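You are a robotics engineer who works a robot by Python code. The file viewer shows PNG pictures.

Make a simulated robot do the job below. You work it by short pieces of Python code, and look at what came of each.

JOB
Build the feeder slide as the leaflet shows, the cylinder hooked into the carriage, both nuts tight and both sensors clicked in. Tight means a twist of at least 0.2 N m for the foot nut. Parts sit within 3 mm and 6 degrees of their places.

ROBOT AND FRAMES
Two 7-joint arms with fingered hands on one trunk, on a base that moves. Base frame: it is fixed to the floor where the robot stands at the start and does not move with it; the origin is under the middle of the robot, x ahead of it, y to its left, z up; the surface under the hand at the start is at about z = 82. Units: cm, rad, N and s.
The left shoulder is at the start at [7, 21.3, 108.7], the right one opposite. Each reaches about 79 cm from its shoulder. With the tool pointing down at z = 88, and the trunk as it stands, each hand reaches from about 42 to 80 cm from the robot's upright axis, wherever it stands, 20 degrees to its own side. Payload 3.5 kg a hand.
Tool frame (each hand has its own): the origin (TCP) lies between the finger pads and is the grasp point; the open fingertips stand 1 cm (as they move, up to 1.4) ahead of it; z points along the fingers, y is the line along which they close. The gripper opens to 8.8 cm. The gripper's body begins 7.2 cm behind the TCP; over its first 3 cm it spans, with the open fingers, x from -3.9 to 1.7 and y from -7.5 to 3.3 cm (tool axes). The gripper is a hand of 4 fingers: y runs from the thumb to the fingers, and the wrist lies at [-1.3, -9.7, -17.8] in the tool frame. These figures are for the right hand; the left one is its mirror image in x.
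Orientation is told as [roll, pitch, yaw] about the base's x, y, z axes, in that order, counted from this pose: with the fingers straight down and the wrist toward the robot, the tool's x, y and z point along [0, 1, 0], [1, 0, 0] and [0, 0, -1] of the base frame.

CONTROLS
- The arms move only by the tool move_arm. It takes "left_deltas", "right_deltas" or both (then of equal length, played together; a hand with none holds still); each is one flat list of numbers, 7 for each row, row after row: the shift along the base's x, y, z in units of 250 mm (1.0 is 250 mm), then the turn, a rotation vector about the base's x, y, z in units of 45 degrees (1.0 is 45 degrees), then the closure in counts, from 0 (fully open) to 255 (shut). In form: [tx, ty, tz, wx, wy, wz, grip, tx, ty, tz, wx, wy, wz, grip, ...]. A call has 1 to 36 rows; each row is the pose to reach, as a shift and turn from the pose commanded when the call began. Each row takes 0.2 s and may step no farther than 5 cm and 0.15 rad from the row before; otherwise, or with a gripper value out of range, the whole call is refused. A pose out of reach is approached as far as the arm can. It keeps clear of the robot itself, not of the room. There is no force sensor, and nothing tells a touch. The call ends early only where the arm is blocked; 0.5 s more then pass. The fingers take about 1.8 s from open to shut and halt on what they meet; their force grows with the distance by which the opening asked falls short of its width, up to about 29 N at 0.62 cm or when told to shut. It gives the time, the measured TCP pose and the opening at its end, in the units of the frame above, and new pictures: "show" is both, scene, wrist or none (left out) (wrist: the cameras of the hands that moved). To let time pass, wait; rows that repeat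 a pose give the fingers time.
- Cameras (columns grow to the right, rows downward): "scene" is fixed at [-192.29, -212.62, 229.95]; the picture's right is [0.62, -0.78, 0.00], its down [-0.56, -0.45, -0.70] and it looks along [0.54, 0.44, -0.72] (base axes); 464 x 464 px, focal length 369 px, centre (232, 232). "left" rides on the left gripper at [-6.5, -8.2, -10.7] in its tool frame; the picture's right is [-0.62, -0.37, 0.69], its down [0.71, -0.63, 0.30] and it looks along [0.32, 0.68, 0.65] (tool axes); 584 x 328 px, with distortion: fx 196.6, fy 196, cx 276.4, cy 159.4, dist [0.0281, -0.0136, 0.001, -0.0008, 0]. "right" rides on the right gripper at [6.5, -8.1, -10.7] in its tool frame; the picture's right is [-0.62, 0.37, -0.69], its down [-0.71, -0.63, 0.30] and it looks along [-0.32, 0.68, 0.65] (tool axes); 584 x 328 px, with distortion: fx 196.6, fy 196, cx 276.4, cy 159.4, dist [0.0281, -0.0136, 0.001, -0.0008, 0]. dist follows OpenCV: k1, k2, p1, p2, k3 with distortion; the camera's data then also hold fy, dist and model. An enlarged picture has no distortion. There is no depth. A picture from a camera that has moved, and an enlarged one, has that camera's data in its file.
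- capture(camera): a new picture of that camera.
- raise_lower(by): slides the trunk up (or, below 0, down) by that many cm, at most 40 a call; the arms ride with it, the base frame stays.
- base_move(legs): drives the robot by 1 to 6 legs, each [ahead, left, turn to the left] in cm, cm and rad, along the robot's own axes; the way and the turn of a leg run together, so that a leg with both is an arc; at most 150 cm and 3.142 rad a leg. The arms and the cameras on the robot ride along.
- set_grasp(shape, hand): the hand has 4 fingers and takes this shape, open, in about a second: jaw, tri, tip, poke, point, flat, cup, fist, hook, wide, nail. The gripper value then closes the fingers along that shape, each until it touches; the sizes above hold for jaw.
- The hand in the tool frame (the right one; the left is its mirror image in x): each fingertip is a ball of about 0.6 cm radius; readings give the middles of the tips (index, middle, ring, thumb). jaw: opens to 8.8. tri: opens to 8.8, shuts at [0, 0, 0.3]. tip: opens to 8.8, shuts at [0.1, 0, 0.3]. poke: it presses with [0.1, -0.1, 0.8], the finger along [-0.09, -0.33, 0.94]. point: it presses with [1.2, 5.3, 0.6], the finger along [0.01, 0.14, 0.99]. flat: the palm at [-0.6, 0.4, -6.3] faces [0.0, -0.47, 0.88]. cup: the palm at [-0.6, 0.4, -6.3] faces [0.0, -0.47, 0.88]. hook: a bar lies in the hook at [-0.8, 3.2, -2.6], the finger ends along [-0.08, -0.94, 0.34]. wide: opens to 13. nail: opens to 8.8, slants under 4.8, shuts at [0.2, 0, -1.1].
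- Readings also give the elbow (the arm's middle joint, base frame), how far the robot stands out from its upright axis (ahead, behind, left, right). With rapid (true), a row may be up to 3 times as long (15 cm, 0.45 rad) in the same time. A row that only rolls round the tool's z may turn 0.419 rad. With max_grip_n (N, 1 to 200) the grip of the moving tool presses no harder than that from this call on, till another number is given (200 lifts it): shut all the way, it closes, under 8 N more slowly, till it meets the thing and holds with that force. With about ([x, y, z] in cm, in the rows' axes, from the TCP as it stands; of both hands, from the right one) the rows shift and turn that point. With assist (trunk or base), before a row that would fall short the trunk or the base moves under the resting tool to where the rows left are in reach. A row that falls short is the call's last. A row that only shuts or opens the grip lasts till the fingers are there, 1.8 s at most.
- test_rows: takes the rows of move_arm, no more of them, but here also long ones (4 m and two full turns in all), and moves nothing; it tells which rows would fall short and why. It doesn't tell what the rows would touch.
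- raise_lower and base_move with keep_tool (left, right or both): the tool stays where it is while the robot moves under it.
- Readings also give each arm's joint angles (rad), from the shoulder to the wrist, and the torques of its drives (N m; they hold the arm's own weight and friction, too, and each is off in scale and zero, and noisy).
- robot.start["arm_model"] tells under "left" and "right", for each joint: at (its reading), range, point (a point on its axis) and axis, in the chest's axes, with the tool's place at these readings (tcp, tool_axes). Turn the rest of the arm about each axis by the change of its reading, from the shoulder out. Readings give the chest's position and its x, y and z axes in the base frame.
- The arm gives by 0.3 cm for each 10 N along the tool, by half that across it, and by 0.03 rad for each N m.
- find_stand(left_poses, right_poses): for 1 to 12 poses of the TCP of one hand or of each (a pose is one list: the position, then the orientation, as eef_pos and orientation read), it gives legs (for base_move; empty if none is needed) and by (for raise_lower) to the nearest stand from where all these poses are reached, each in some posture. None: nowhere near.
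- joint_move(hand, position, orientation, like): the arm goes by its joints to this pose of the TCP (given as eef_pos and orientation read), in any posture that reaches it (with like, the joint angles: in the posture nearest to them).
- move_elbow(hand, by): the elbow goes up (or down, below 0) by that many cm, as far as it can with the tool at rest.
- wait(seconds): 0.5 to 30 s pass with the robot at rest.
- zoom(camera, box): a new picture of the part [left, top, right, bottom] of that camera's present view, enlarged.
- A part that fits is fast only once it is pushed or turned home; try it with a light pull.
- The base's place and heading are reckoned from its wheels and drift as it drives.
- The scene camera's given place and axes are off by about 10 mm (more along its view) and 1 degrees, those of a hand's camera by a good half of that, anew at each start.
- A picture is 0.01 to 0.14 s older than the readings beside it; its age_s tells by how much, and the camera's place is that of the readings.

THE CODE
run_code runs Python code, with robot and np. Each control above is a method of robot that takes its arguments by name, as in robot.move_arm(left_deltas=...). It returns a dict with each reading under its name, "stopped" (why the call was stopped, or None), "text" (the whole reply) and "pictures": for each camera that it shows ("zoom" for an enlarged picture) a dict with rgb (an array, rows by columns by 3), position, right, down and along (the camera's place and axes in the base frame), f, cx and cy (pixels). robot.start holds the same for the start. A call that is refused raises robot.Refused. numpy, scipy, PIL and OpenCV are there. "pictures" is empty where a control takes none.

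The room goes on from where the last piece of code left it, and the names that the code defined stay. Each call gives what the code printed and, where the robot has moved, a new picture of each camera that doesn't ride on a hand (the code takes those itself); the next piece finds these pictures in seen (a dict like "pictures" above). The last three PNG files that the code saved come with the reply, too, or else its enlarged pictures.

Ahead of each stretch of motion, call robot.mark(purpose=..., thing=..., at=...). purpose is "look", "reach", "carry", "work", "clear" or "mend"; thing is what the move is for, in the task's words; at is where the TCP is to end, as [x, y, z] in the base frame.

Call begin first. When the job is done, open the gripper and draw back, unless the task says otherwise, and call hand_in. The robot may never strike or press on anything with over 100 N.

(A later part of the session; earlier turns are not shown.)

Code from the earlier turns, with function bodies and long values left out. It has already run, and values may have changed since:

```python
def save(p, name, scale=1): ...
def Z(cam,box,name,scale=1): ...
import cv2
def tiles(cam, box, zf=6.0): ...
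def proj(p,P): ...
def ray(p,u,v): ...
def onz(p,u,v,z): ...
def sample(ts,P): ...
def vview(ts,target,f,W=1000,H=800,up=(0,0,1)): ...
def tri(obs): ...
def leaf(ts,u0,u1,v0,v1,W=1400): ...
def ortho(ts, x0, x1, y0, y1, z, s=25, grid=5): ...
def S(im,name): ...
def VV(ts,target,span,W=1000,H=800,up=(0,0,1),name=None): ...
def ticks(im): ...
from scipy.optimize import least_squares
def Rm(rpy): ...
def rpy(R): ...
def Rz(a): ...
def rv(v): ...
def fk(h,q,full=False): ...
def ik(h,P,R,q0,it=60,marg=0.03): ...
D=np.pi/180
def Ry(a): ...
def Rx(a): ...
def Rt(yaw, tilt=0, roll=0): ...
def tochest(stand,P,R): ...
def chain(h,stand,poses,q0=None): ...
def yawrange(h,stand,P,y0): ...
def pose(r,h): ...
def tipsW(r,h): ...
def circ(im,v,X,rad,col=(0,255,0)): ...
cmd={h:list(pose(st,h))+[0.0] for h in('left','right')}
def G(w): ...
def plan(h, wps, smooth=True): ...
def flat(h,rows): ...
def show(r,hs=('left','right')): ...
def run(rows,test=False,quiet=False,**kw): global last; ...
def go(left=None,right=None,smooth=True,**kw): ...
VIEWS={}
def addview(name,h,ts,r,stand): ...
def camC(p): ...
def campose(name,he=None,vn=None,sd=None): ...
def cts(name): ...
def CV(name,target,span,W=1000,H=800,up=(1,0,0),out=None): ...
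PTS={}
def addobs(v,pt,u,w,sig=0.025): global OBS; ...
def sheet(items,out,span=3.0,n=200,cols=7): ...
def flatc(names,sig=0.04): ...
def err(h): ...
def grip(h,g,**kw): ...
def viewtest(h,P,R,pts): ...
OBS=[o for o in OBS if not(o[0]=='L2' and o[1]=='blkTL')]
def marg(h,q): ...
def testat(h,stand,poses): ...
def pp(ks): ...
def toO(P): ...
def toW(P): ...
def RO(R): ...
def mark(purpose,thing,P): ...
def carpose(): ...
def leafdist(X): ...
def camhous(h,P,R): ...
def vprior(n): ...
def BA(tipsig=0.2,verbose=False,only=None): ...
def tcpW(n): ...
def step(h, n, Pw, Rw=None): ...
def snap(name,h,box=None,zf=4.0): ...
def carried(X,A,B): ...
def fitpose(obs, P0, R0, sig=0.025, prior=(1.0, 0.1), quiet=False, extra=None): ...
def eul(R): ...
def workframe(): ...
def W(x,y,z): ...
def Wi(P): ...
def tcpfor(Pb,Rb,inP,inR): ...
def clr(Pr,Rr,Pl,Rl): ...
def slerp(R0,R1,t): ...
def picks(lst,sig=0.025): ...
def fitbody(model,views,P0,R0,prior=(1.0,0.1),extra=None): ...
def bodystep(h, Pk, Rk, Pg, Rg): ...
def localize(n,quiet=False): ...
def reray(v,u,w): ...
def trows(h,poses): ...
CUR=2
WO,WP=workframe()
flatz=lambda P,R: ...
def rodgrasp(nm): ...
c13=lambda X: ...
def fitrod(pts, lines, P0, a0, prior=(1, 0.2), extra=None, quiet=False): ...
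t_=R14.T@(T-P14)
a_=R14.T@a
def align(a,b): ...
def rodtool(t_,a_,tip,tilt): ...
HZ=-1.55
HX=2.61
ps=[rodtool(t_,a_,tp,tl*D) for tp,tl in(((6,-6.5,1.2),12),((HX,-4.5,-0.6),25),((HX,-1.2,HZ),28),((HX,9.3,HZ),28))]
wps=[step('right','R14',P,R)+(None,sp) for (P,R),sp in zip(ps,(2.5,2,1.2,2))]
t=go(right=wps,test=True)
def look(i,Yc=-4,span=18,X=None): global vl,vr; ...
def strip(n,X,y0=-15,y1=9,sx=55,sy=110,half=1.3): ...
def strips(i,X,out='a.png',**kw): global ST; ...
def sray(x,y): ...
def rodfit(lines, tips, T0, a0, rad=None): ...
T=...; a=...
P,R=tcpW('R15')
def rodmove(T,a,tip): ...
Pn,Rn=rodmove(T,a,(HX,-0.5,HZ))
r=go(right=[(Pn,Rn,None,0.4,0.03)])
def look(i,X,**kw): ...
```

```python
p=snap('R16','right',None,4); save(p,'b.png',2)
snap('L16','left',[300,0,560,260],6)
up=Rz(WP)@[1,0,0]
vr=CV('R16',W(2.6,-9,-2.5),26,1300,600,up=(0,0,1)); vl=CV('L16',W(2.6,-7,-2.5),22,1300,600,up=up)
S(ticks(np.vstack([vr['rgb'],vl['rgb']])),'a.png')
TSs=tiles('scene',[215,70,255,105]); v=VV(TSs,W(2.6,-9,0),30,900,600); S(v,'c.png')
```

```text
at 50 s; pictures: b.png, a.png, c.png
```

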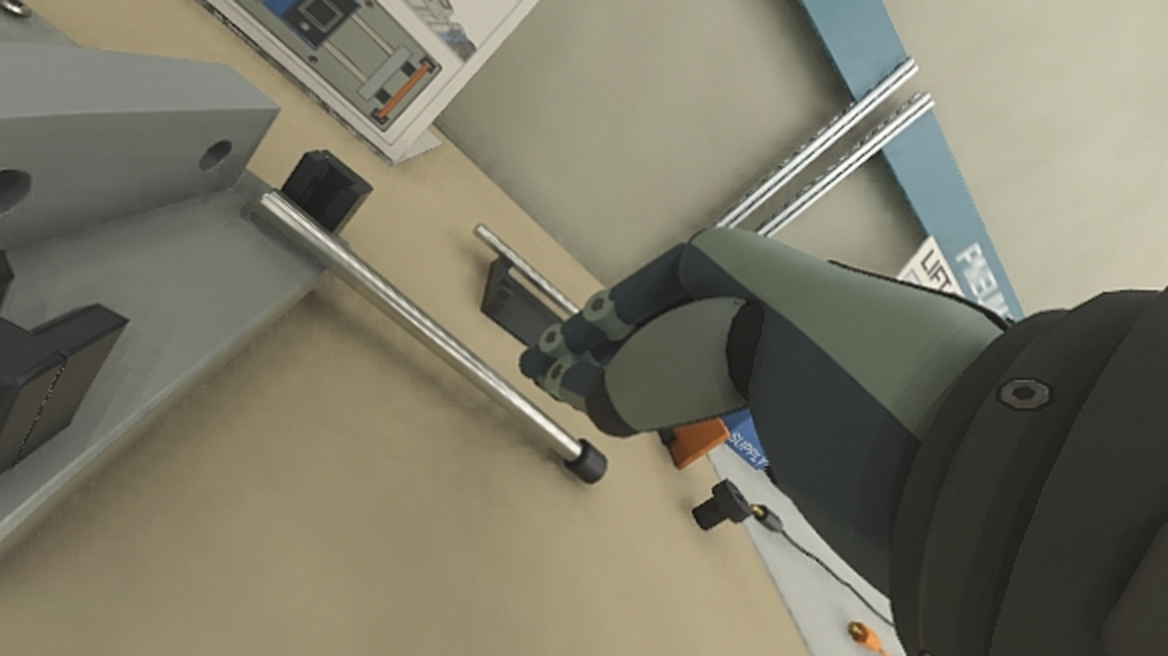

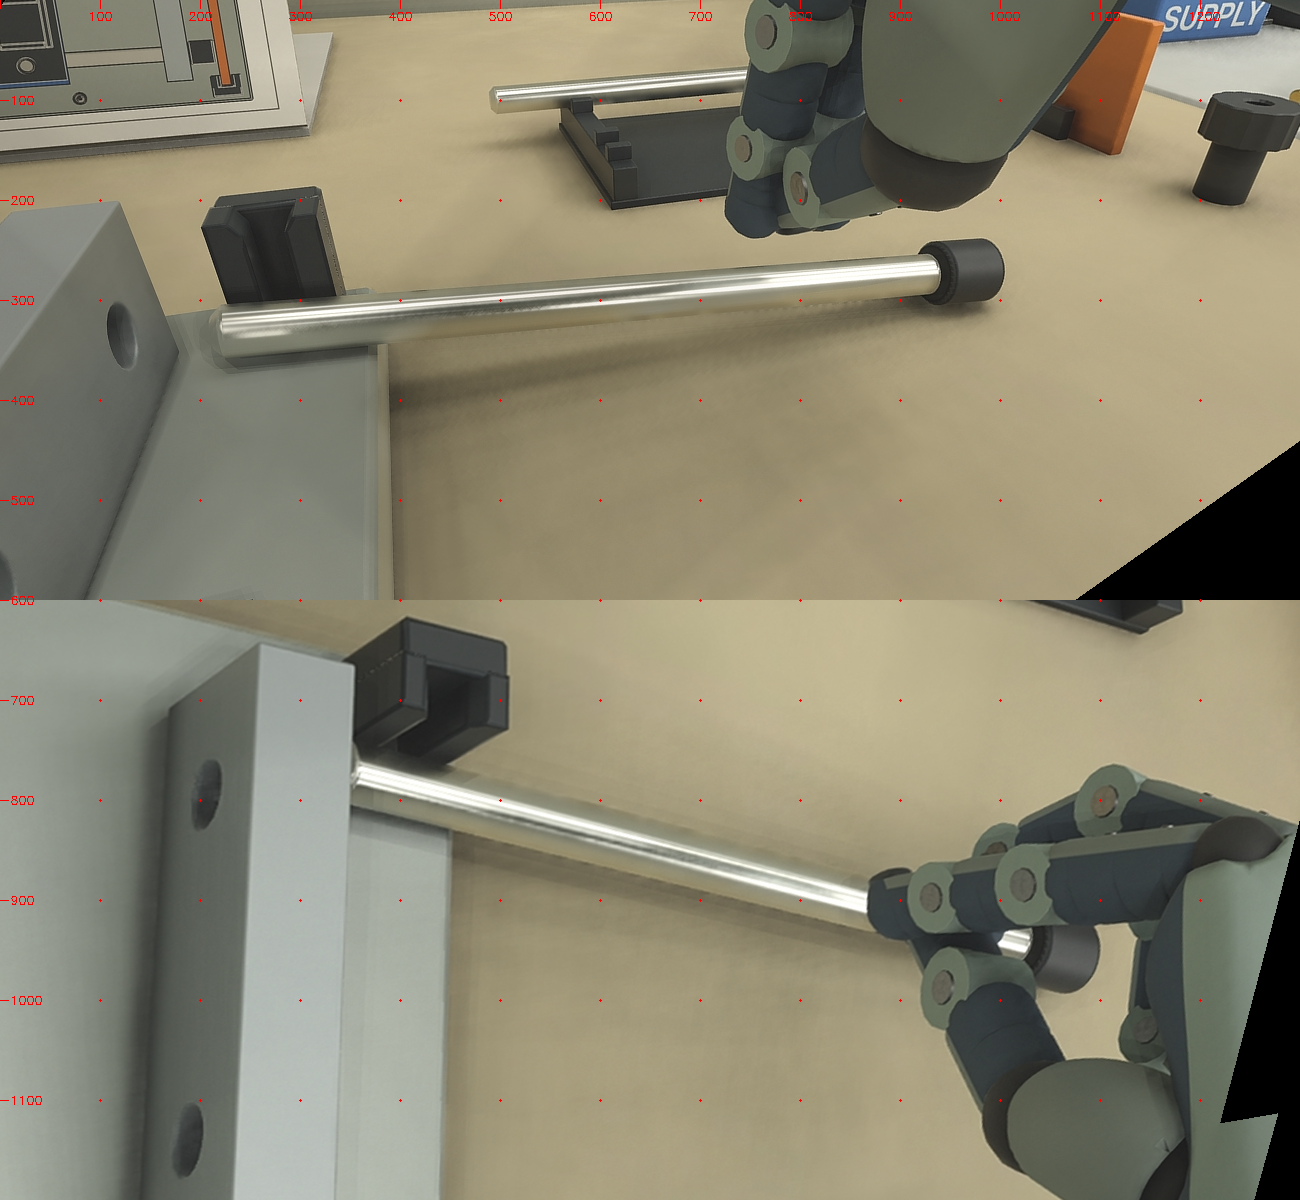

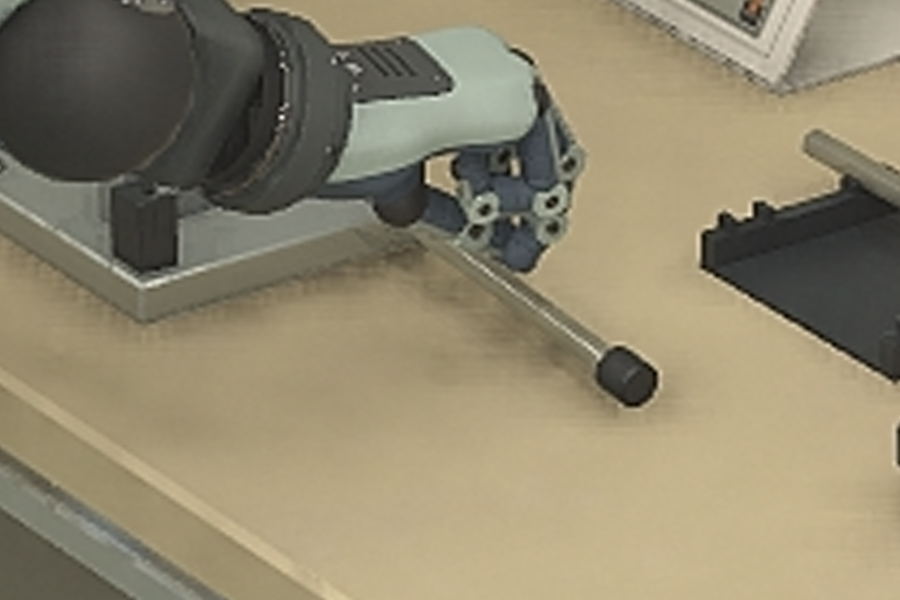

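```python
for k,p in dict(blkTR=(120,202),postTL=(216,197),postTR=(320,187),hoF=(122,335),lfBR=(305,127),nutN=(1261,102)).items(): addobs(vr,k,*p)
addobs(vr,'farTip',493,101,0.05)
for k,p in dict(blkTL=(260,44),blkTR=(354,64),postTL=(407,17),postTR=(505,42)).items(): addobs(vl,k,*p)
BA(); WO,WP=workframe(); print(WO,WP/D)
def recam(v):
    o,C=campose(v['name']); A=C@v['C'].T
    return dict(v,position=o,right=A@v['right'],down=A@v['down'],along=A@v['along'],C=C)
vr,vl=recam(vr),recam(vl)
T,a=fitrod([(vr,214,332,0,0.05),(vr,962,272,16.7,0.04),(vl,1062,354,16.7,0.05)],[(vr,450,314),(vr,850,285),(vl,420,190),(vl,800,292)],W(3.5,-1.2,-2.4),Rz(WP)@[0,1,0.1])
print(Wi(T),Rz(WP).T@a,Wi(T-16.7*a),T-16.7*a,Wi(T-10.6*a)); pp(['h1','nutN','nutF'])
P,R=tcpW('R16'); print(Wi(P),P-toW(cmd['right'][0]))
```

```text
cost 113.4 rms 0.031 tipz -0.13 bad []
left [ 0.73 -0.    0.46] [-0.33  0.87 -0.15] sd [0.1  0.06 0.08]
right [-0.3   0.58 -0.44] [-0.18 -0.01 -0.25] sd [0.09 0.08 0.07]
stand 1 [ 0.2  -0.01] -0.04
stand 2 [0.05 0.03] -0.08
[48.33 -6.09 86.77] -15.896246788376054
cost 19.9 sd [0.04 0.04 0.04] [ 3.15 10.97  1.12]
[ 3.78 -0.91 -2.4 ] [0.   1.   0.09] [  3.74 -17.62  -3.95] [ 47.1  -24.06  82.81] [  3.75 -11.52  -3.39]
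h1 [ 52.95 -20.4   82.56]; nutN [ 46.66 -37.    85.18]; nutF [ 66.57 -35.98  85.18]
[  2.75 -11.93  -0.83] [-0.    0.01  0.11]
at 50 s; pictures: none, as the robot has not moved
```

```python
Gp=T-10.65*a
Rg=align(Rz(WP)@[0,1,0],a)@Rt(WP)
Pg=Gp+Rg@np.array([0,0,0.45-0.33])
mark('mend','rod',toO(Pg))
r=robot.set_grasp(shape='jaw',hand='right'); last=r; cmd['right'][2]=0
Pn,Rn=step('right','R16',Pg,Rg)
wps=[(Pn+[0,0,2.2],Rn,G(3.2),1.5,0.11),(Pn,None,G(2.8),1.0)]
t=go(right=wps,test=True)
if 'every row' in t['text']:
    r=go(right=wps); print(r['right_fingertips'],r['right_gripper_width'])
    snap('R17','right',[0,0,400,328],5); snap('L17','left',[300,0,560,260],6)
    P,R=tcpW('R17'); ims=[]
    for n in('R17','L17'):
        v=CV(n,Gp+a*2,16,1200,500,up=up); im=v['rgb'].copy()
        for t_ in np.array(r['right_fingertips']): circ(im,v,P+R@t_,0.6)
        for s_ in(0,4,8): circ(im,v,T-a*s_,0.5,(255,0,0))
        ims.append(im)
    S(ticks(np.vstack(ims)),'a.png')
    for t_ in np.array(r['right_fingertips']): print(Rg.T@(P+R@t_-Gp))
```

```text
9 rows; every row is in reach
right fingertips at the last pose, as now bent (base frame): [[53.4, -19.0, 83.2], [52.9, -20.3, 82.8], [52.6, -21.7, 83.0], [43.9, -16.9, 83.1]]
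t 53.1 stopped: None chest [-1.26, -0.01, 108.94]
right [ 48.77 -18.27  83.39] rpy [  5.21  -0.06 -15.81] w 2.74 err [ 0.01 -0.07  0.25] [ 0.08 -0.02  0.13] q [2.31 0.25 0.39 2.11 0.55 0.4  0.29]
[[0.42, 1.84, 0.34], [-0.92, 1.87, 0.29], [-2.29, 2.08, -0.03], [-0.09, -2.08, 0.3]] 2.74
[0.37 1.86 0.38]
[-0.97  1.9   0.33]
[-2.34  2.11  0.01]
[-0.15 -2.05  0.34]
at 53 s; pictures: scene, a.png
```

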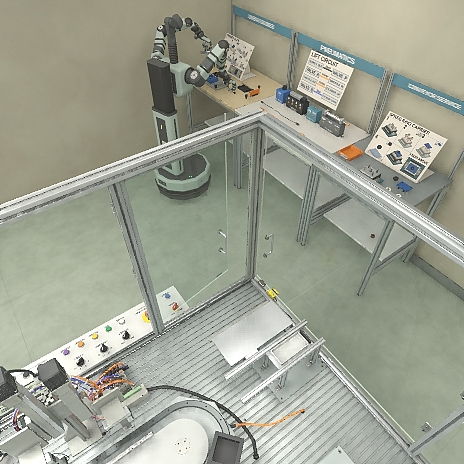

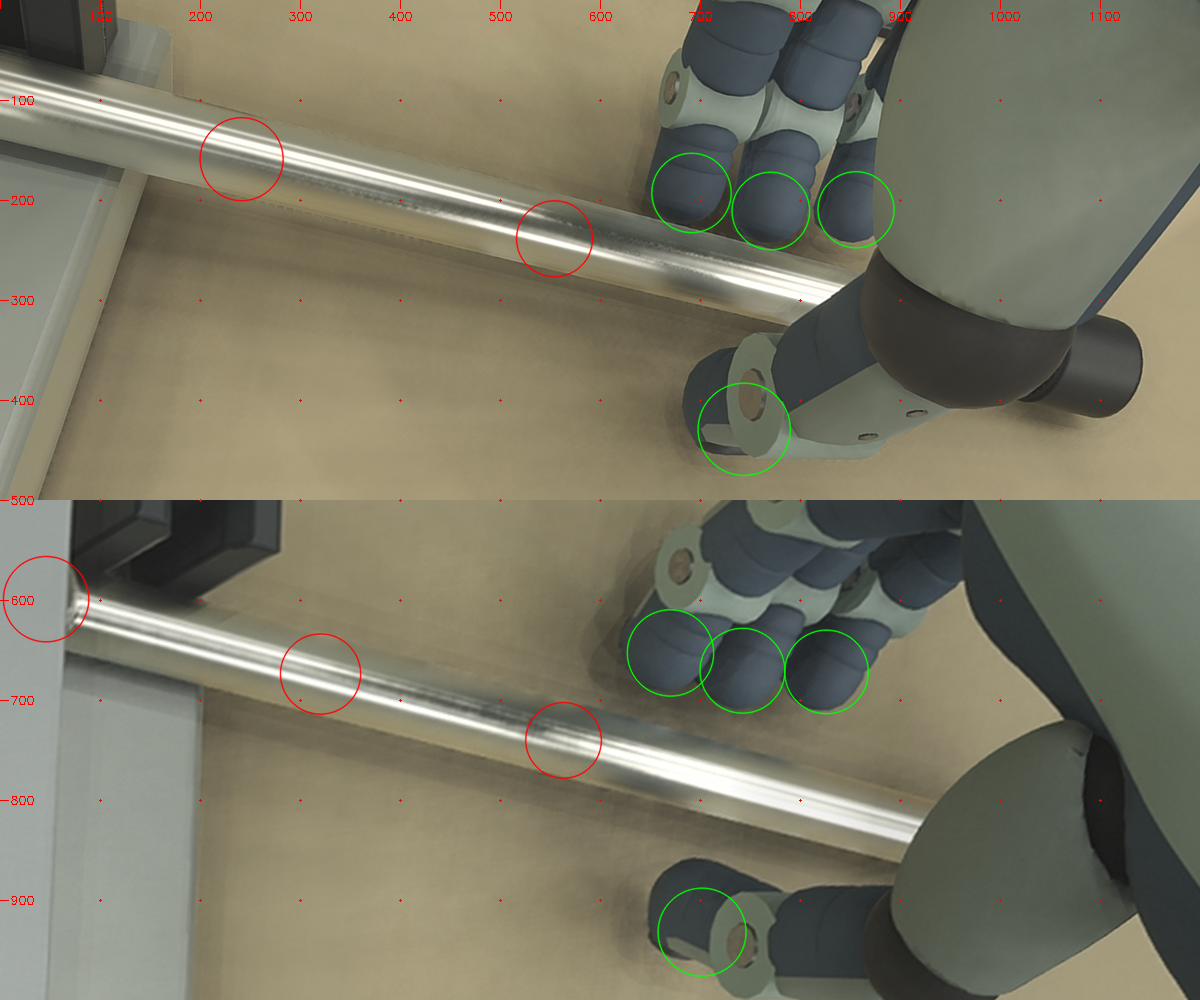

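```python
mark('mend','rod',cmd['right'][0])
Pn=cmd['right'][0]+[0,0,-0.12]
r=run({'right':[(Pn,cmd['right'][1],G(2.2)),(Pn,cmd['right'][1],G(0.55))]},max_grip_n=10); print(r['right_fingertips'],r['right_gripper_width'])
P0=cmd['right'][0].copy()
r=go(right=[(P0+Rz(WP)@[-0.3,-0.3,1.0],None,None,0.5)]); print(r['right_fingertips'],r['right_gripper_width'])
look(18,HX,y0=-13,y1=4,sx=75,half=1.6)
```

```text
t 55.0 stopped: None chest [-1.26, -0.01, 108.94]
right [ 48.56 -18.27  83.23] rpy [  5.21  -0.11 -15.7 ] w 0.65 err [-0.2  -0.07  0.21] [ 0.07 -0.08  0.24] q [2.31 0.25 0.39 2.11 0.55 0.4  0.29]
[[0.44, 0.73, 0.3], [-0.86, 0.63, 0.3], [-2.41, 0.64, 0.2], [-0.06, -0.92, 0.21]] 0.65
t 56.3 stopped: None chest [-1.16, -0.1, 108.95]
right [ 48.11 -18.47  84.19] rpy [  5.21  -0.23 -15.81] w 0.29 err [-0.28 -0.06  0.17] [ 0.03 -0.19  0.13] q [2.35 0.26 0.39 2.13 0.56 0.39 0.29]
[[0.53, 0.8, 0.41], [-0.91, 0.64, 0.46], [-2.16, 0.81, 0.01], [-0.03, -0.96, 0.31]] 0.29
[array([0.77, 0.  , 0.63]), array([0.93, 0.  , 0.36])] (352, 1275, 3)
at 56 s; pictures: scene, a.png
```

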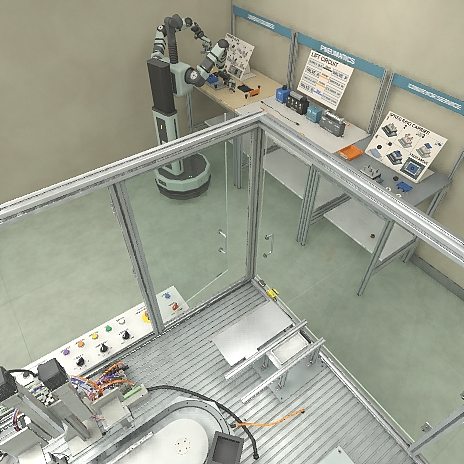

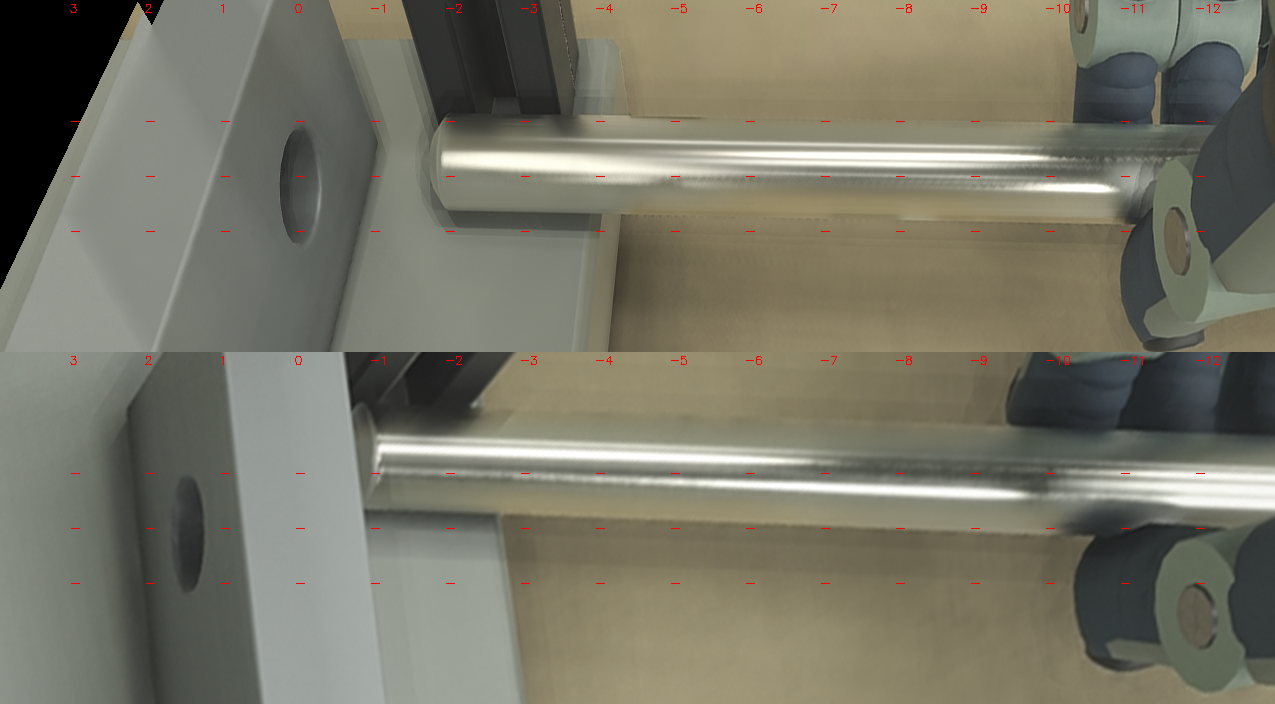

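```python
def sobs(pt,x,y,sig=0.02):
    global OBS
    Hh=int(2*ST[0]['half']*ST[0]['sy']); s=ST[int(y//Hh)]; o,d=sray(x,y)
    s.setdefault('C',campose(s['n'])[1]); 
    OBS=[q for q in OBS if not(q[0]==s['n'] and q[1]==pt)]; OBS.append((s['n'],pt,s['C'].T@d,sig))
def anchor(lst):
    # shift each strip's camera so that the picked hole centres fall on their known places
    for (x,y),Q in lst:
        Hh=int(2*ST[0]['half']*ST[0]['sy']); s=ST[int(y//Hh)]; s.pop('sh',None); o,d=sray(x,y); X=W(*Q)
        s['sh']=(X-o)-d*((X-o)@d); print('shift',Rz(WP).T@s['sh'])
_sray=sray
def sray(x,y):
    Hh=int(2*ST[0]['half']*ST[0]['sy']); s=ST[int(y//Hh)]; o,d=_sray(x,y); return o+s.get('sh',0),d
anchor([((300,186),(HX,0,HZ)),((188,535),(HX,1.54,HZ))])
T,a=rodfit([(480,114,211),(750,118,215),(1000,122,220),(430,409,513),(750,419,523),(1000,427,531)],[(435,163,0)],W(3.5,-1.2,-2.3),Rz(WP)@[0,1,0])
P,R=tcpW('R18'); t_,a_=R.T@(T-P),R.T@a; print('tool',t_,a_,t_-a_*t_[0]/a_[0])
```

```text
shift [0.07 0.   0.06]
shift [0.07 0.04 0.01]
cost 0.4 dia 0.98 sd [0.05 0.06 0.06] tip [ 3.79 -1.22 -2.62] dir deg (x,z) [ 1.82 -1.2 ] grip at [  3.43 -12.41  -2.38]
tool [10.72  0.52  1.03] [0.99 0.03 0.11] [ 0.    0.17 -0.18]
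at 56 s; pictures: none, as the robot has not moved
```

```python
Pn,Rn=rodmove(T,a,(HX,-0.9,HZ))
mark('carry','rod',Pn)
r=go(right=[(Pn,Rn,None,0.4,0.03)]); print(r['right_fingertips'],r['right_gripper_width'])
look(19,HX,y0=-13,y1=4,sx=75,half=1.6)
```

```text
t 57.8 stopped: None chest [-1.15, 0.06, 108.73]
right [ 47.56 -17.98  84.99] rpy [  6.19  -0.11 -14.09] w 0.45 err [-0.1  -0.11  0.12] [-0.14 -0.    0.03] q [2.38 0.3  0.41 2.17 0.56 0.39 0.26]
[[0.49, 0.94, 0.26], [-0.91, 0.64, 0.46], [-2.34, 0.8, 0.0], [-0.03, -0.96, 0.31]] 0.45
[array([0.77, 0.  , 0.64]), array([0.93, 0.  , 0.36])] (352, 1275, 3)
at 58 s; pictures: scene, a.png
```

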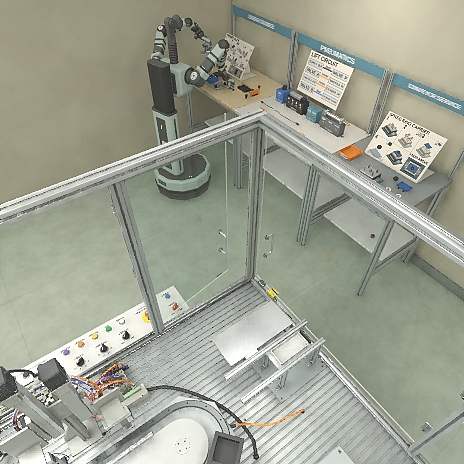

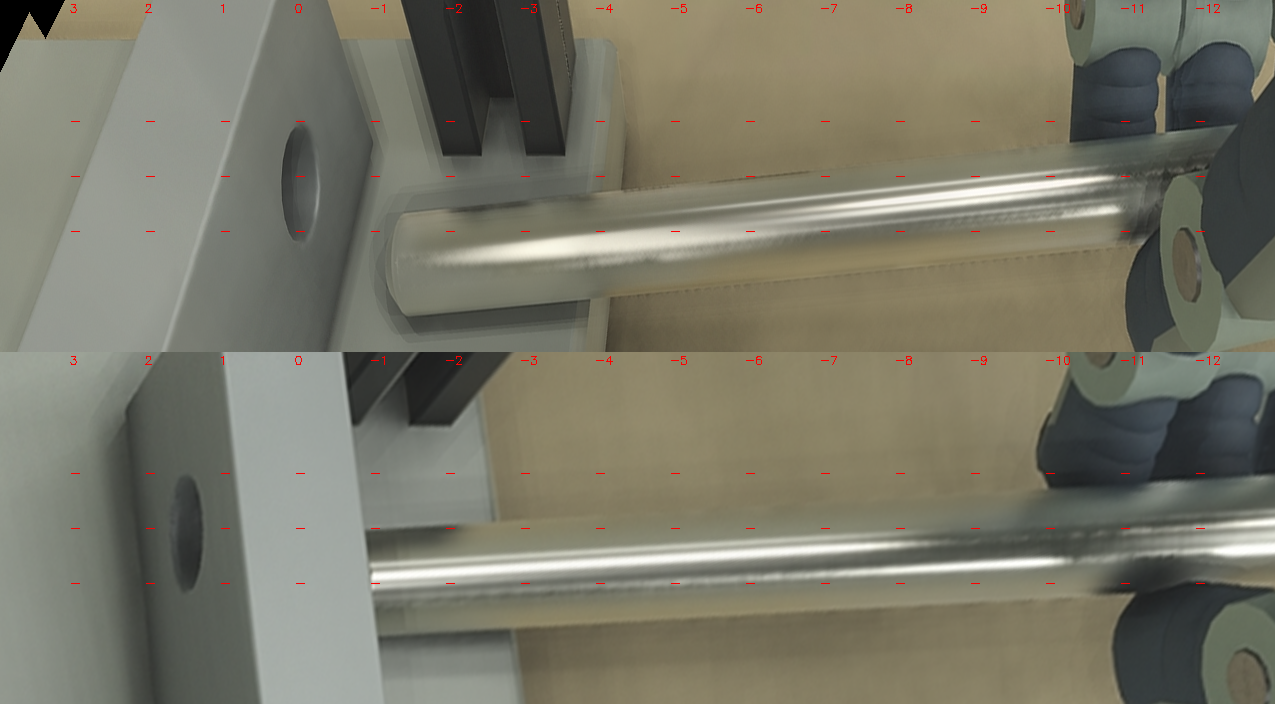

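```python
anchor([((300,183),(HX,0,HZ)),((186,533),(HX,1.54,HZ))])
T,a=rodfit([(480,204,310),(750,177,282),(1000,149,255),(430,528,634),(750,508,616),(1000,491,600)],[(392,266,0)],W(2.5,-1.0,-2.6),Rz(WP)@[0,1,0])
P,R=tcpW('R19'); t_,a_=R.T@(T-P),R.T@a; print('tool',t_,a_,t_-a_*t_[0]/a_[0])
mark('mend','rod',cmd['right'][0])
r=grip('right',255,max_grip_n=12)
Pn,Rn=rodmove(T,a,(HX,-0.9,HZ))
mark('carry','rod',Pn)
r=go(right=[(Pn,Rn,None,0.4,0.03)]); print(r['right_fingertips'],r['right_gripper_width'])
look(20,HX,y0=-13,y1=4,sx=75,half=1.6)
```

```text
shift [0.05 0.   0.04]
shift [0.04 0.02 0.01]
cost 0.9 dia 0.99 sd [0.04 0.07 0.06] tip [ 2.49 -0.93 -2.66] dir deg (x,z) [-0.55 -5.93] grip at [  2.6  -12.07  -1.5 ]
tool [10.55  0.33  2.04] [0.98 0.02 0.21] [ 0.    0.1  -0.23]
t 58.7 stopped: None chest [-1.16, 0.05, 108.73]
right [ 47.54 -17.96  84.99] rpy [  6.19  -0.11 -14.09] w 0.19 err [-0.12 -0.09  0.12] [-0.14 -0.    0.03] q [2.38 0.3  0.41 2.18 0.56 0.39 0.26]
[[0.52, 0.63, 0.26], [-0.89, 0.27, 0.15], [-2.34, 0.57, 0.06], [0.04, -0.04, 0.04]]
t 60.0 stopped: None chest [-1.16, 0.02, 108.73]
right [ 47.59 -17.98  84.98] rpy [ 12.32  -0.17 -14.38] w 0.24 err [-0.1  -0.12  0.11] [0.07 0.03 0.31] q [2.38 0.4  0.38 2.2  0.47 0.45 0.2 ]
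[[0.52, 0.63, 0.26], [-0.89, 0.27, 0.15], [-2.26, 0.33, 0.05], [0.04, -0.04, 0.04]] 0.24
[array([0.78, 0.  , 0.62]), array([0.93, 0.  , 0.36])] (352, 1275, 3)
at 60 s; pictures: scene, a.png
```

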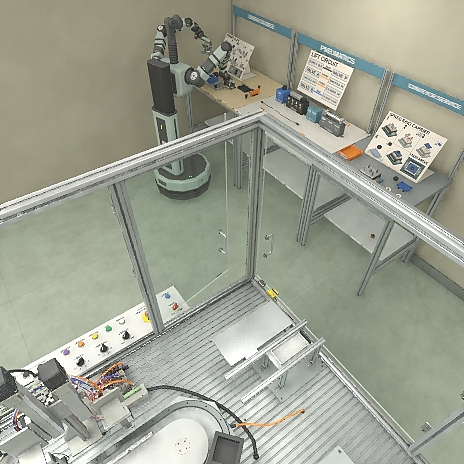

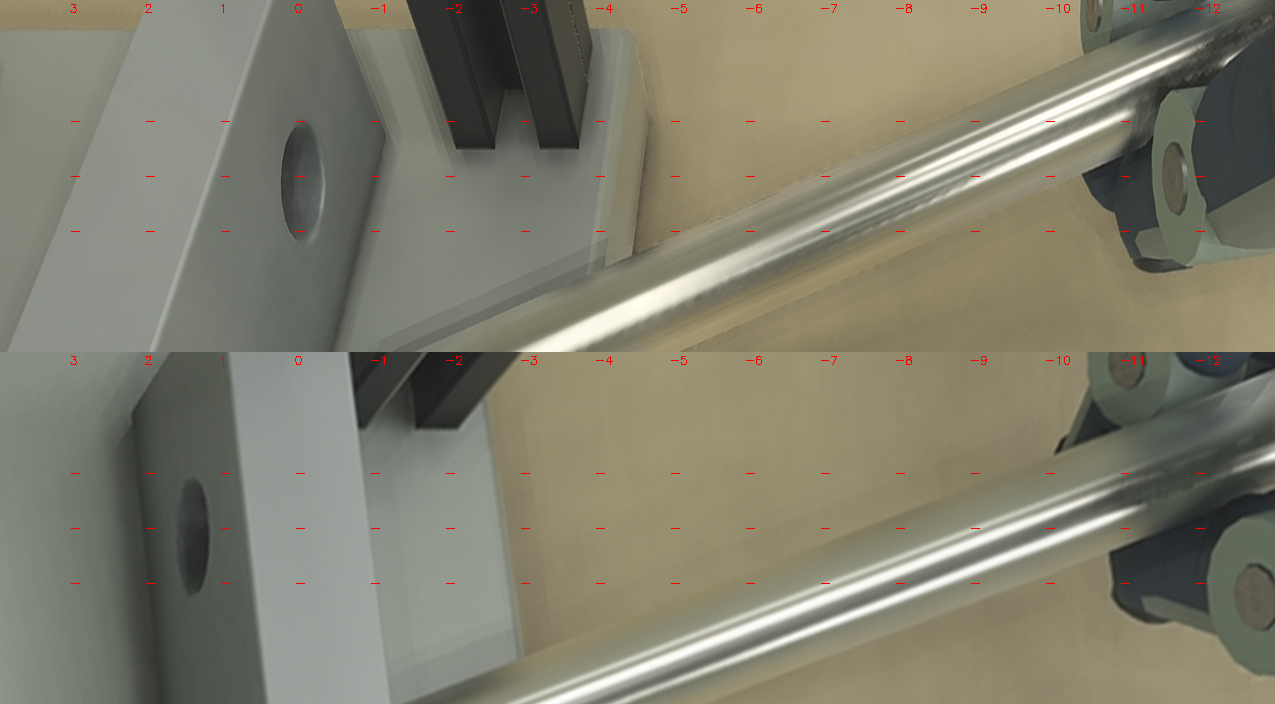

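```python
P,R=tcpW('R13'); a13=PTS['nearTip']-PTS['nearHd']; a13/=np.linalg.norm(a13); t13=R.T@(PTS['nearTip']-P); b=R.T@a13; print('first grasp, axis in tool',t13-b*t13[0]/b[0])
snap('R20','right',[0,0,400,328],5); snap('L20','left',[300,0,560,260],6)
vr=CV('R20',W(2.0,-9,-2.0),24,1300,600,up=up); vl=CV('L20',W(2.0,-8,-2.0),22,1300,600,up=up)
S(ticks(np.vstack([vr['rgb'],vl['rgb']])),'a.png')
```

```text
first grasp, axis in tool [0.   0.01 0.4 ]
at 60 s; pictures: a.png
```

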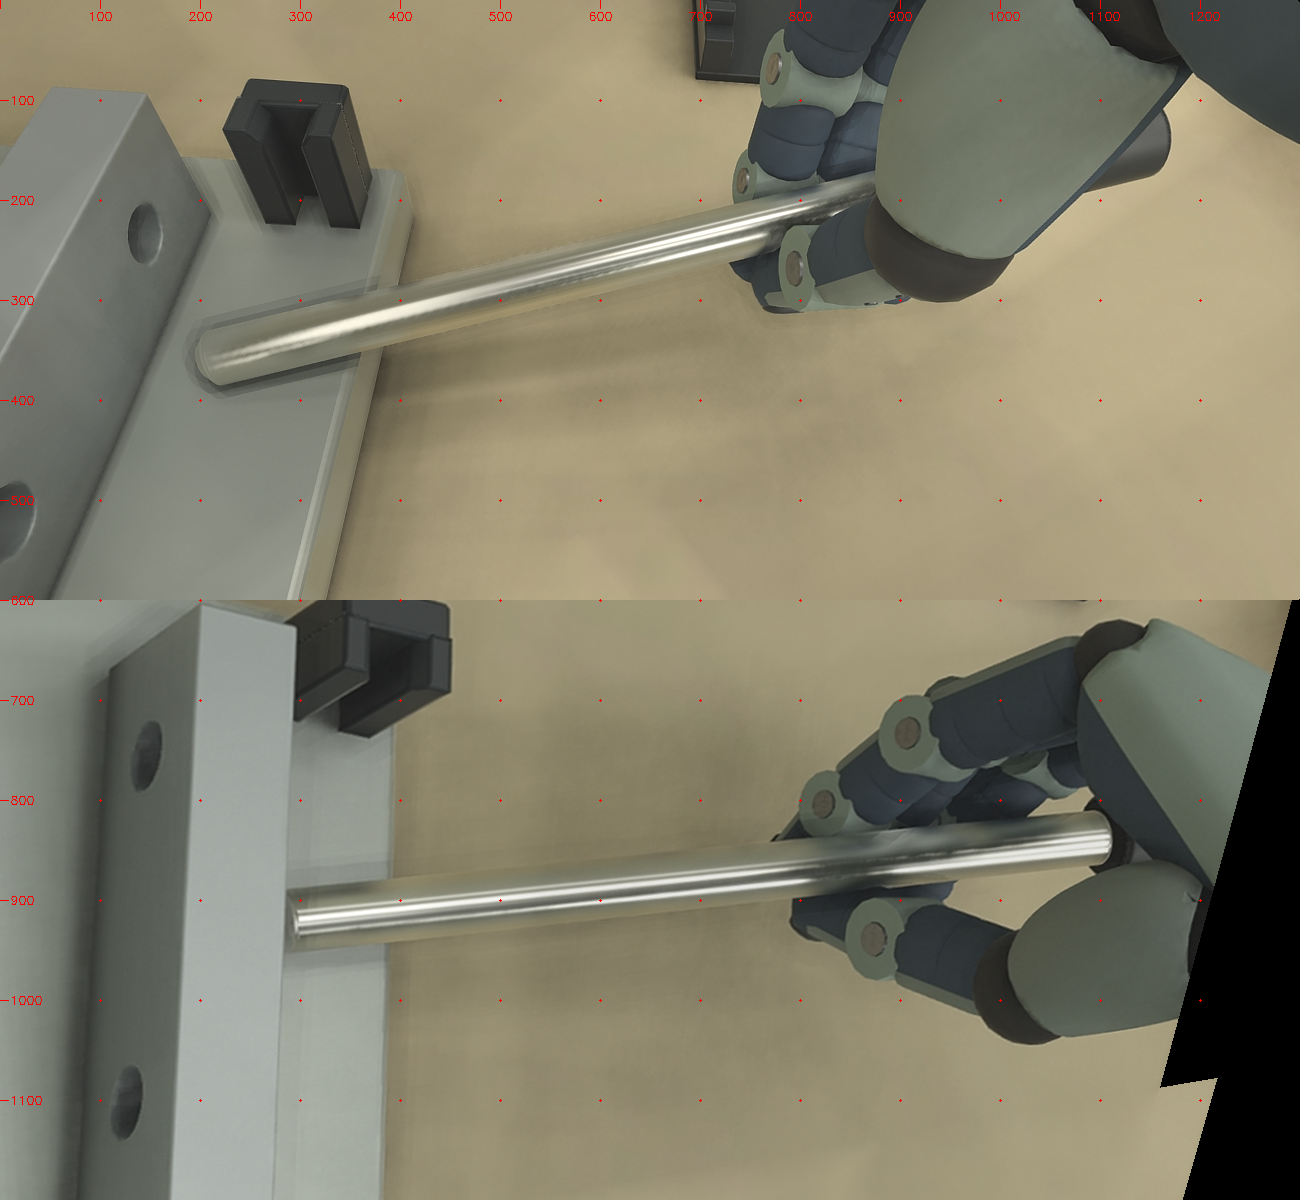

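```python
Rg=Rt(WP,0,5.3*D); Pg=W(0.6,-11.6,-3.62)
Pn,Rn=step('right','R20',Pg,Rg)
mark('mend','rod',Pn)
r=go(right=[(Pn,Rn,None,0.7,0.04)])
r=run({'right':[(Pn,Rn,G(w)) for w in(0.5,0.9,1.3,1.8,2.3)]}); print(r['right_fingertips'],r['right_gripper_width'])
snap('R21','right',[0,0,400,328],5); snap('L21','left',[300,0,560,260],6)
vr=CV('R21',W(0.5,-9,-3.0),24,1300,600,up=up); vl=CV('L21',W(0.5,-8,-2.0),22,1300,700,up=up)
S(ticks(np.vstack([vr['rgb'],vl['rgb']])),'a.png')
```

```text
t 61.3 stopped: None chest [-1.16, 0.07, 108.73]
right [ 45.71 -17.27  83.01] rpy [  5.1   -0.11 -16.04] w 0.24 err [-0.13 -0.   -0.  ] [-0.11 -0.06  0.07] q [2.33 0.23 0.43 2.22 0.62 0.46 0.4 ]
t 64.1 stopped: None chest [-1.17, 0.07, 108.73]
right [ 45.73 -17.3   83.04] rpy [  5.1   -0.11 -16.04] w 2.49 err [-0.11 -0.03  0.03] [-0.11 -0.06  0.07] q [2.33 0.23 0.43 2.22 0.62 0.46 0.4 ]
[[0.47, 1.76, 0.27], [-0.91, 1.77, 0.32], [-2.24, 1.76, -0.01], [0.08, -1.79, 0.26]] 2.49
at 64 s; pictures: scene, a.png
```

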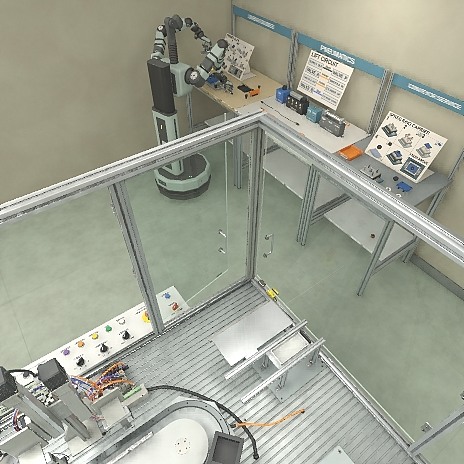

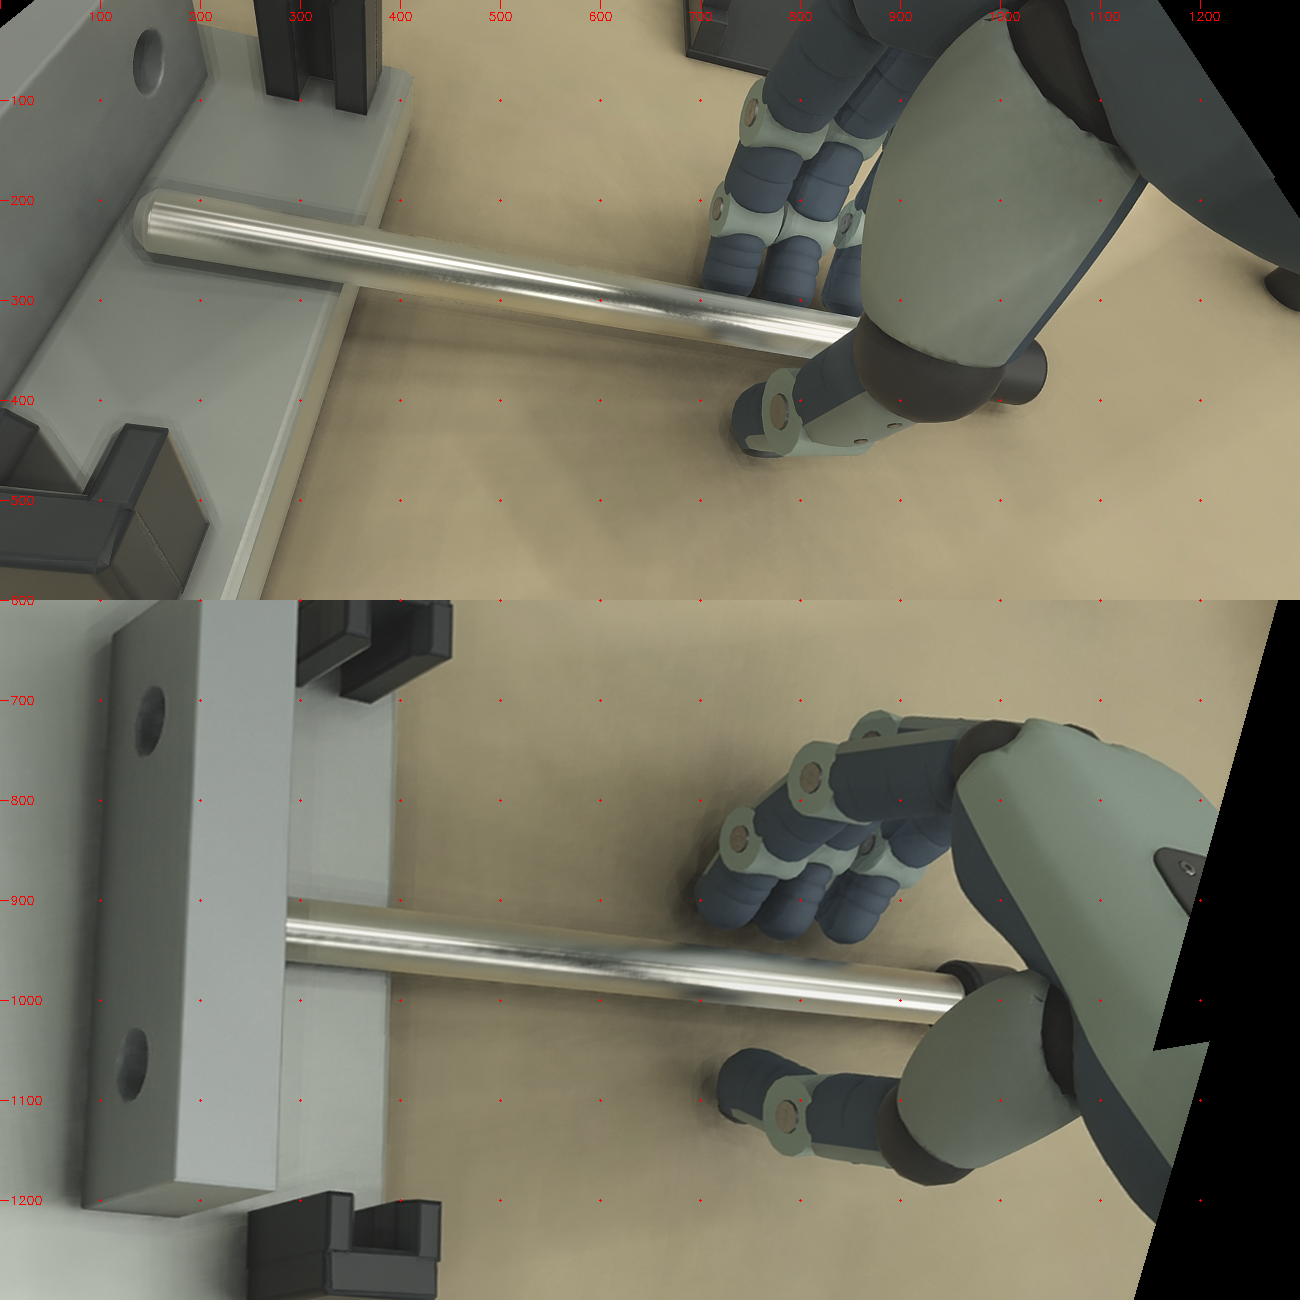

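```python
PTS['hiN']=W(-HX,1.54,HZ)
addobs(vr,'hoF',148,63)
for k,p in dict(blkNL=(177,581),blkNR=(276,589),hiF=(150,121),hiN=(133,464)).items(): addobs(vl,k,*p)
localize('R21');localize('L21'); vr,vl=recam(vr),recam(vl)
def rest(P,a):
    Q=Wi(P); aw=Rz(WP).T@a
    return [((Q-16.65*aw)[2]+3.94)/0.05,((Q-aw*(Q[1]+3.65))[2]+2.62)/0.05]
T,a=fitrod([(vr,141,219,0,0.05)],[(vr,200,224),(vr,450,267),(vr,800,331),(vl,330,333),(vl,600,366),(vl,900,397)],W(0.5,-0.9,-2.4),Rz(WP)@[0,1,0.1],extra=rest)
print(Wi(T),Rz(WP).T@a,Wi(T-16.7*a))
P,R=tcpW('R21'); t_,a_=R.T@(T-P),R.T@a; print('tool',t_,a_,t_-a_*t_[0]/a_[0],Wi(P))
T2,a2=fitrod([(vr,141,219,0,0.05)],[(vr,200,224),(vr,450,267),(vr,800,331),(vl,330,333),(vl,600,366),(vl,900,397)],W(0.5,-0.9,-2.4),Rz(WP)@[0,1,0.1])
t2,b2=R.T@(T2-P),R.T@a2; print('free',Wi(T2),Rz(WP).T@a2,t2-b2*t2[0]/b2[0])
```

```text
R21 res [0.01] [0.08 0.04 0.13]
L21 res [0.03 0.03 0.07 0.02] [0.07 0.12 0.11]
cost 10.8 sd [0.03 0.05 0.04] [ 2.72 11.08  1.15]
[-0.03 -0.81 -2.22] [-0.07  1.    0.1 ] [  1.21 -17.47  -3.88]
tool [10.76 -0.71 -0.38] [ 1.   -0.08 -0.01] [ 0.    0.13 -0.28] [  0.64 -11.5   -3.57]
cost 4.1 sd [0.04 0.05 0.05] [ 2.75 11.08  1.12]
free [-0.06 -0.82 -2.18] [-0.07  1.    0.09] [ 0.    0.08 -0.39]
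at 64 s; pictures: none, as the robot has not moved
```

```python
T=(T+T2)/2; a=(a+a2)/2; a/=np.linalg.norm(a)
Rg=align(Rz(WP)@[0,1,0],a)@Rt(WP,0,-2.5*D)
Pg=T-9.5*a-Rg@np.array([0,-0.08,0.13])
Pn,Rn=step('right','R21',Pg,Rg)
mark('mend','rod',Pn)
r=go(right=[(Pn,Rn,G(2.0),0.7,0.04)])
r=grip('right',255,max_grip_n=9)
Pn,Rn=rodmove(T,a,(HX,-1.0,HZ))
mark('carry','rod',Pn)
P0=cmd['right'][0].copy()
r=go(right=[(P0+[0,0,1.0],slerp(cmd['right'][1],Rn,0.3),None,0.6),(Pn,Rn,None,0.9,0.04)]); print(r['right_fingertips'],r['right_gripper_width'])
look(22,HX,y0=-13,y1=4,sx=75,half=1.6)
```

```text
t 65.3 stopped: None chest [-1.17, 0.06, 108.73]
right [ 46.15 -16.07  83.74] rpy [  3.21   0.11 -11.52] w 1.87 err [-0.12  0.02  0.14] [0.24 0.2  0.2 ] q [2.35 0.21 0.45 2.2  0.61 0.42 0.32]
t 66.4 stopped: None chest [-1.17, 0.07, 108.73]
right [ 46.17 -16.07  83.79] rpy [  3.21   0.   -11.52] w 0.35 err [-0.1   0.02  0.19] [0.22 0.09 0.2 ] q [2.35 0.21 0.45 2.2  0.61 0.42 0.32]
[[0.58, 0.71, 0.39], [-0.9, 0.78, 0.33], [-2.4, 0.54, 0.09], [0.0, -1.15, 0.38]]
t 68.0 stopped: None chest [-1.15, 0.07, 108.73]
right [ 47.89 -16.87  85.25] rpy [ -2.52  -0.11 -15.47] w 0.43 err [-0.19  0.01  0.09] [-0.07 -0.16  0.44] q [2.37 0.12 0.47 2.1  0.71 0.26 0.39]
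[[0.54, 0.75, 0.4], [-0.9, 0.78, 0.33], [-2.32, 0.52, 0.0], [0.01, -1.03, 0.24]] 0.43
[array([0.76, 0.  , 0.65]), array([0.93, 0.  , 0.36])] (352, 1275, 3)
at 68 s; pictures: scene, a.png
```

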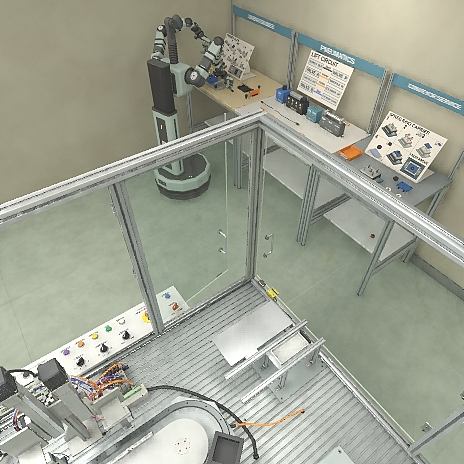

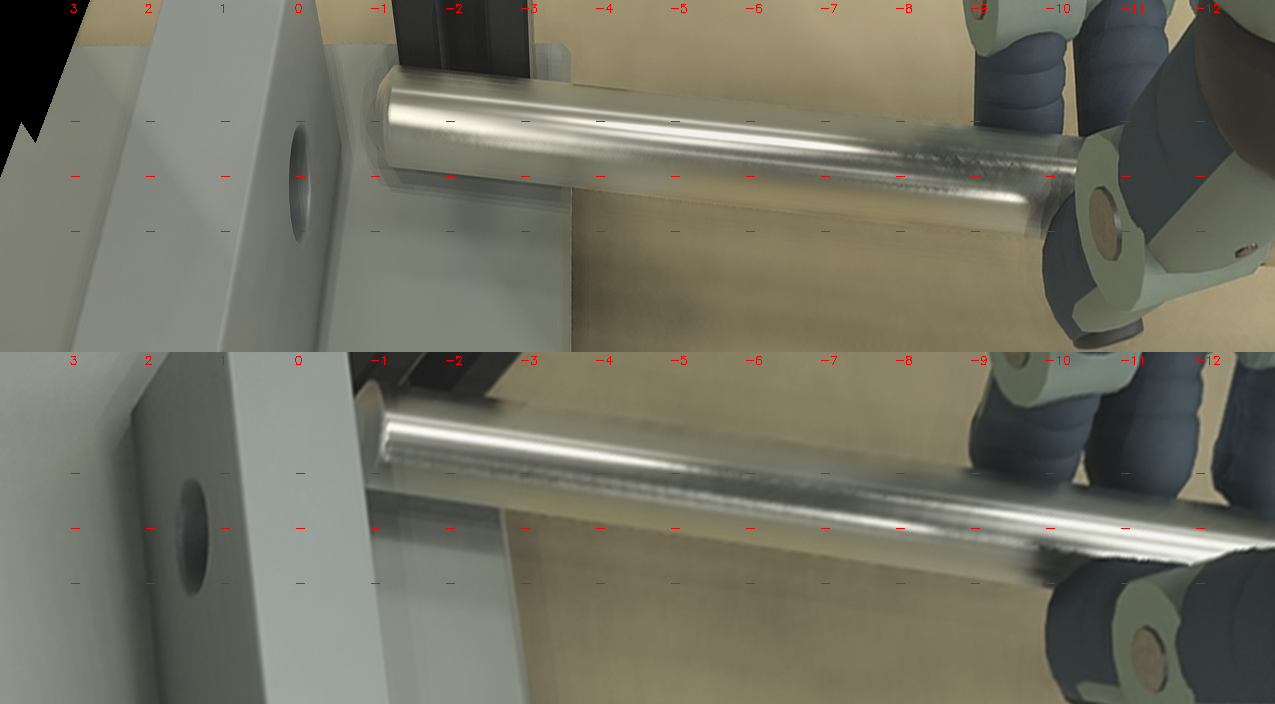

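```python
anchor([((299,183),(HX,0,HZ)),((192,537),(HX,1.54,HZ))])
T,a=rodfit([(440,71,174),(700,97,202),(950,123,229),(430,388,497),(700,428,538),(950,466,576)],[(380,115,0)],W(3.3,-1.0,-1.8),Rz(WP)@[0,1,0])
P,R=tcpW('R22'); t_,a_=R.T@(T-P),R.T@a; print('tool',t_,a_,t_-a_*t_[0]/a_[0])
Pn,Rn=rodmove(T,a,(HX,-0.45,HZ))
r=go(right=[(Pn,Rn,None,0.6,0.06)],smooth=False); print(r['right_fingertips'],r['right_gripper_width'])
look(23,HX,y0=-13,y1=4,sx=75,half=1.6)
```

```text
shift [ 0.05 -0.01  0.04]
shift [ 0.09  0.09 -0.  ]
cost 0.7 dia 1.0 sd [0.05 0.06 0.06] tip [ 3.84 -0.86 -1.98] dir deg (x,z) [ 7.39 -2.06] grip at [  2.4  -11.96  -1.58]
tool [9.63 1.29 0.1 ] [ 0.99  0.14 -0.01] [ 0.   -0.03  0.17]
t 69.1 stopped: None chest [-1.15, 0.06, 108.73]
right [ 48.14 -16.52  85.26] rpy [-0.29 -0.23 -8.37] w 0.44 err [-0.05  0.03  0.02] [ 0.12 -0.18  0.15] q [2.38 0.2  0.44 2.13 0.6  0.33 0.21]
[[0.54, 0.75, 0.4], [-0.9, 0.78, 0.33], [-2.32, 0.52, 0.0], [0.01, -1.03, 0.24]] 0.44
[array([0.74, 0.  , 0.67]), array([0.93, 0.  , 0.36])] (352, 1275, 3)
at 69 s; pictures: scene, a.png
```

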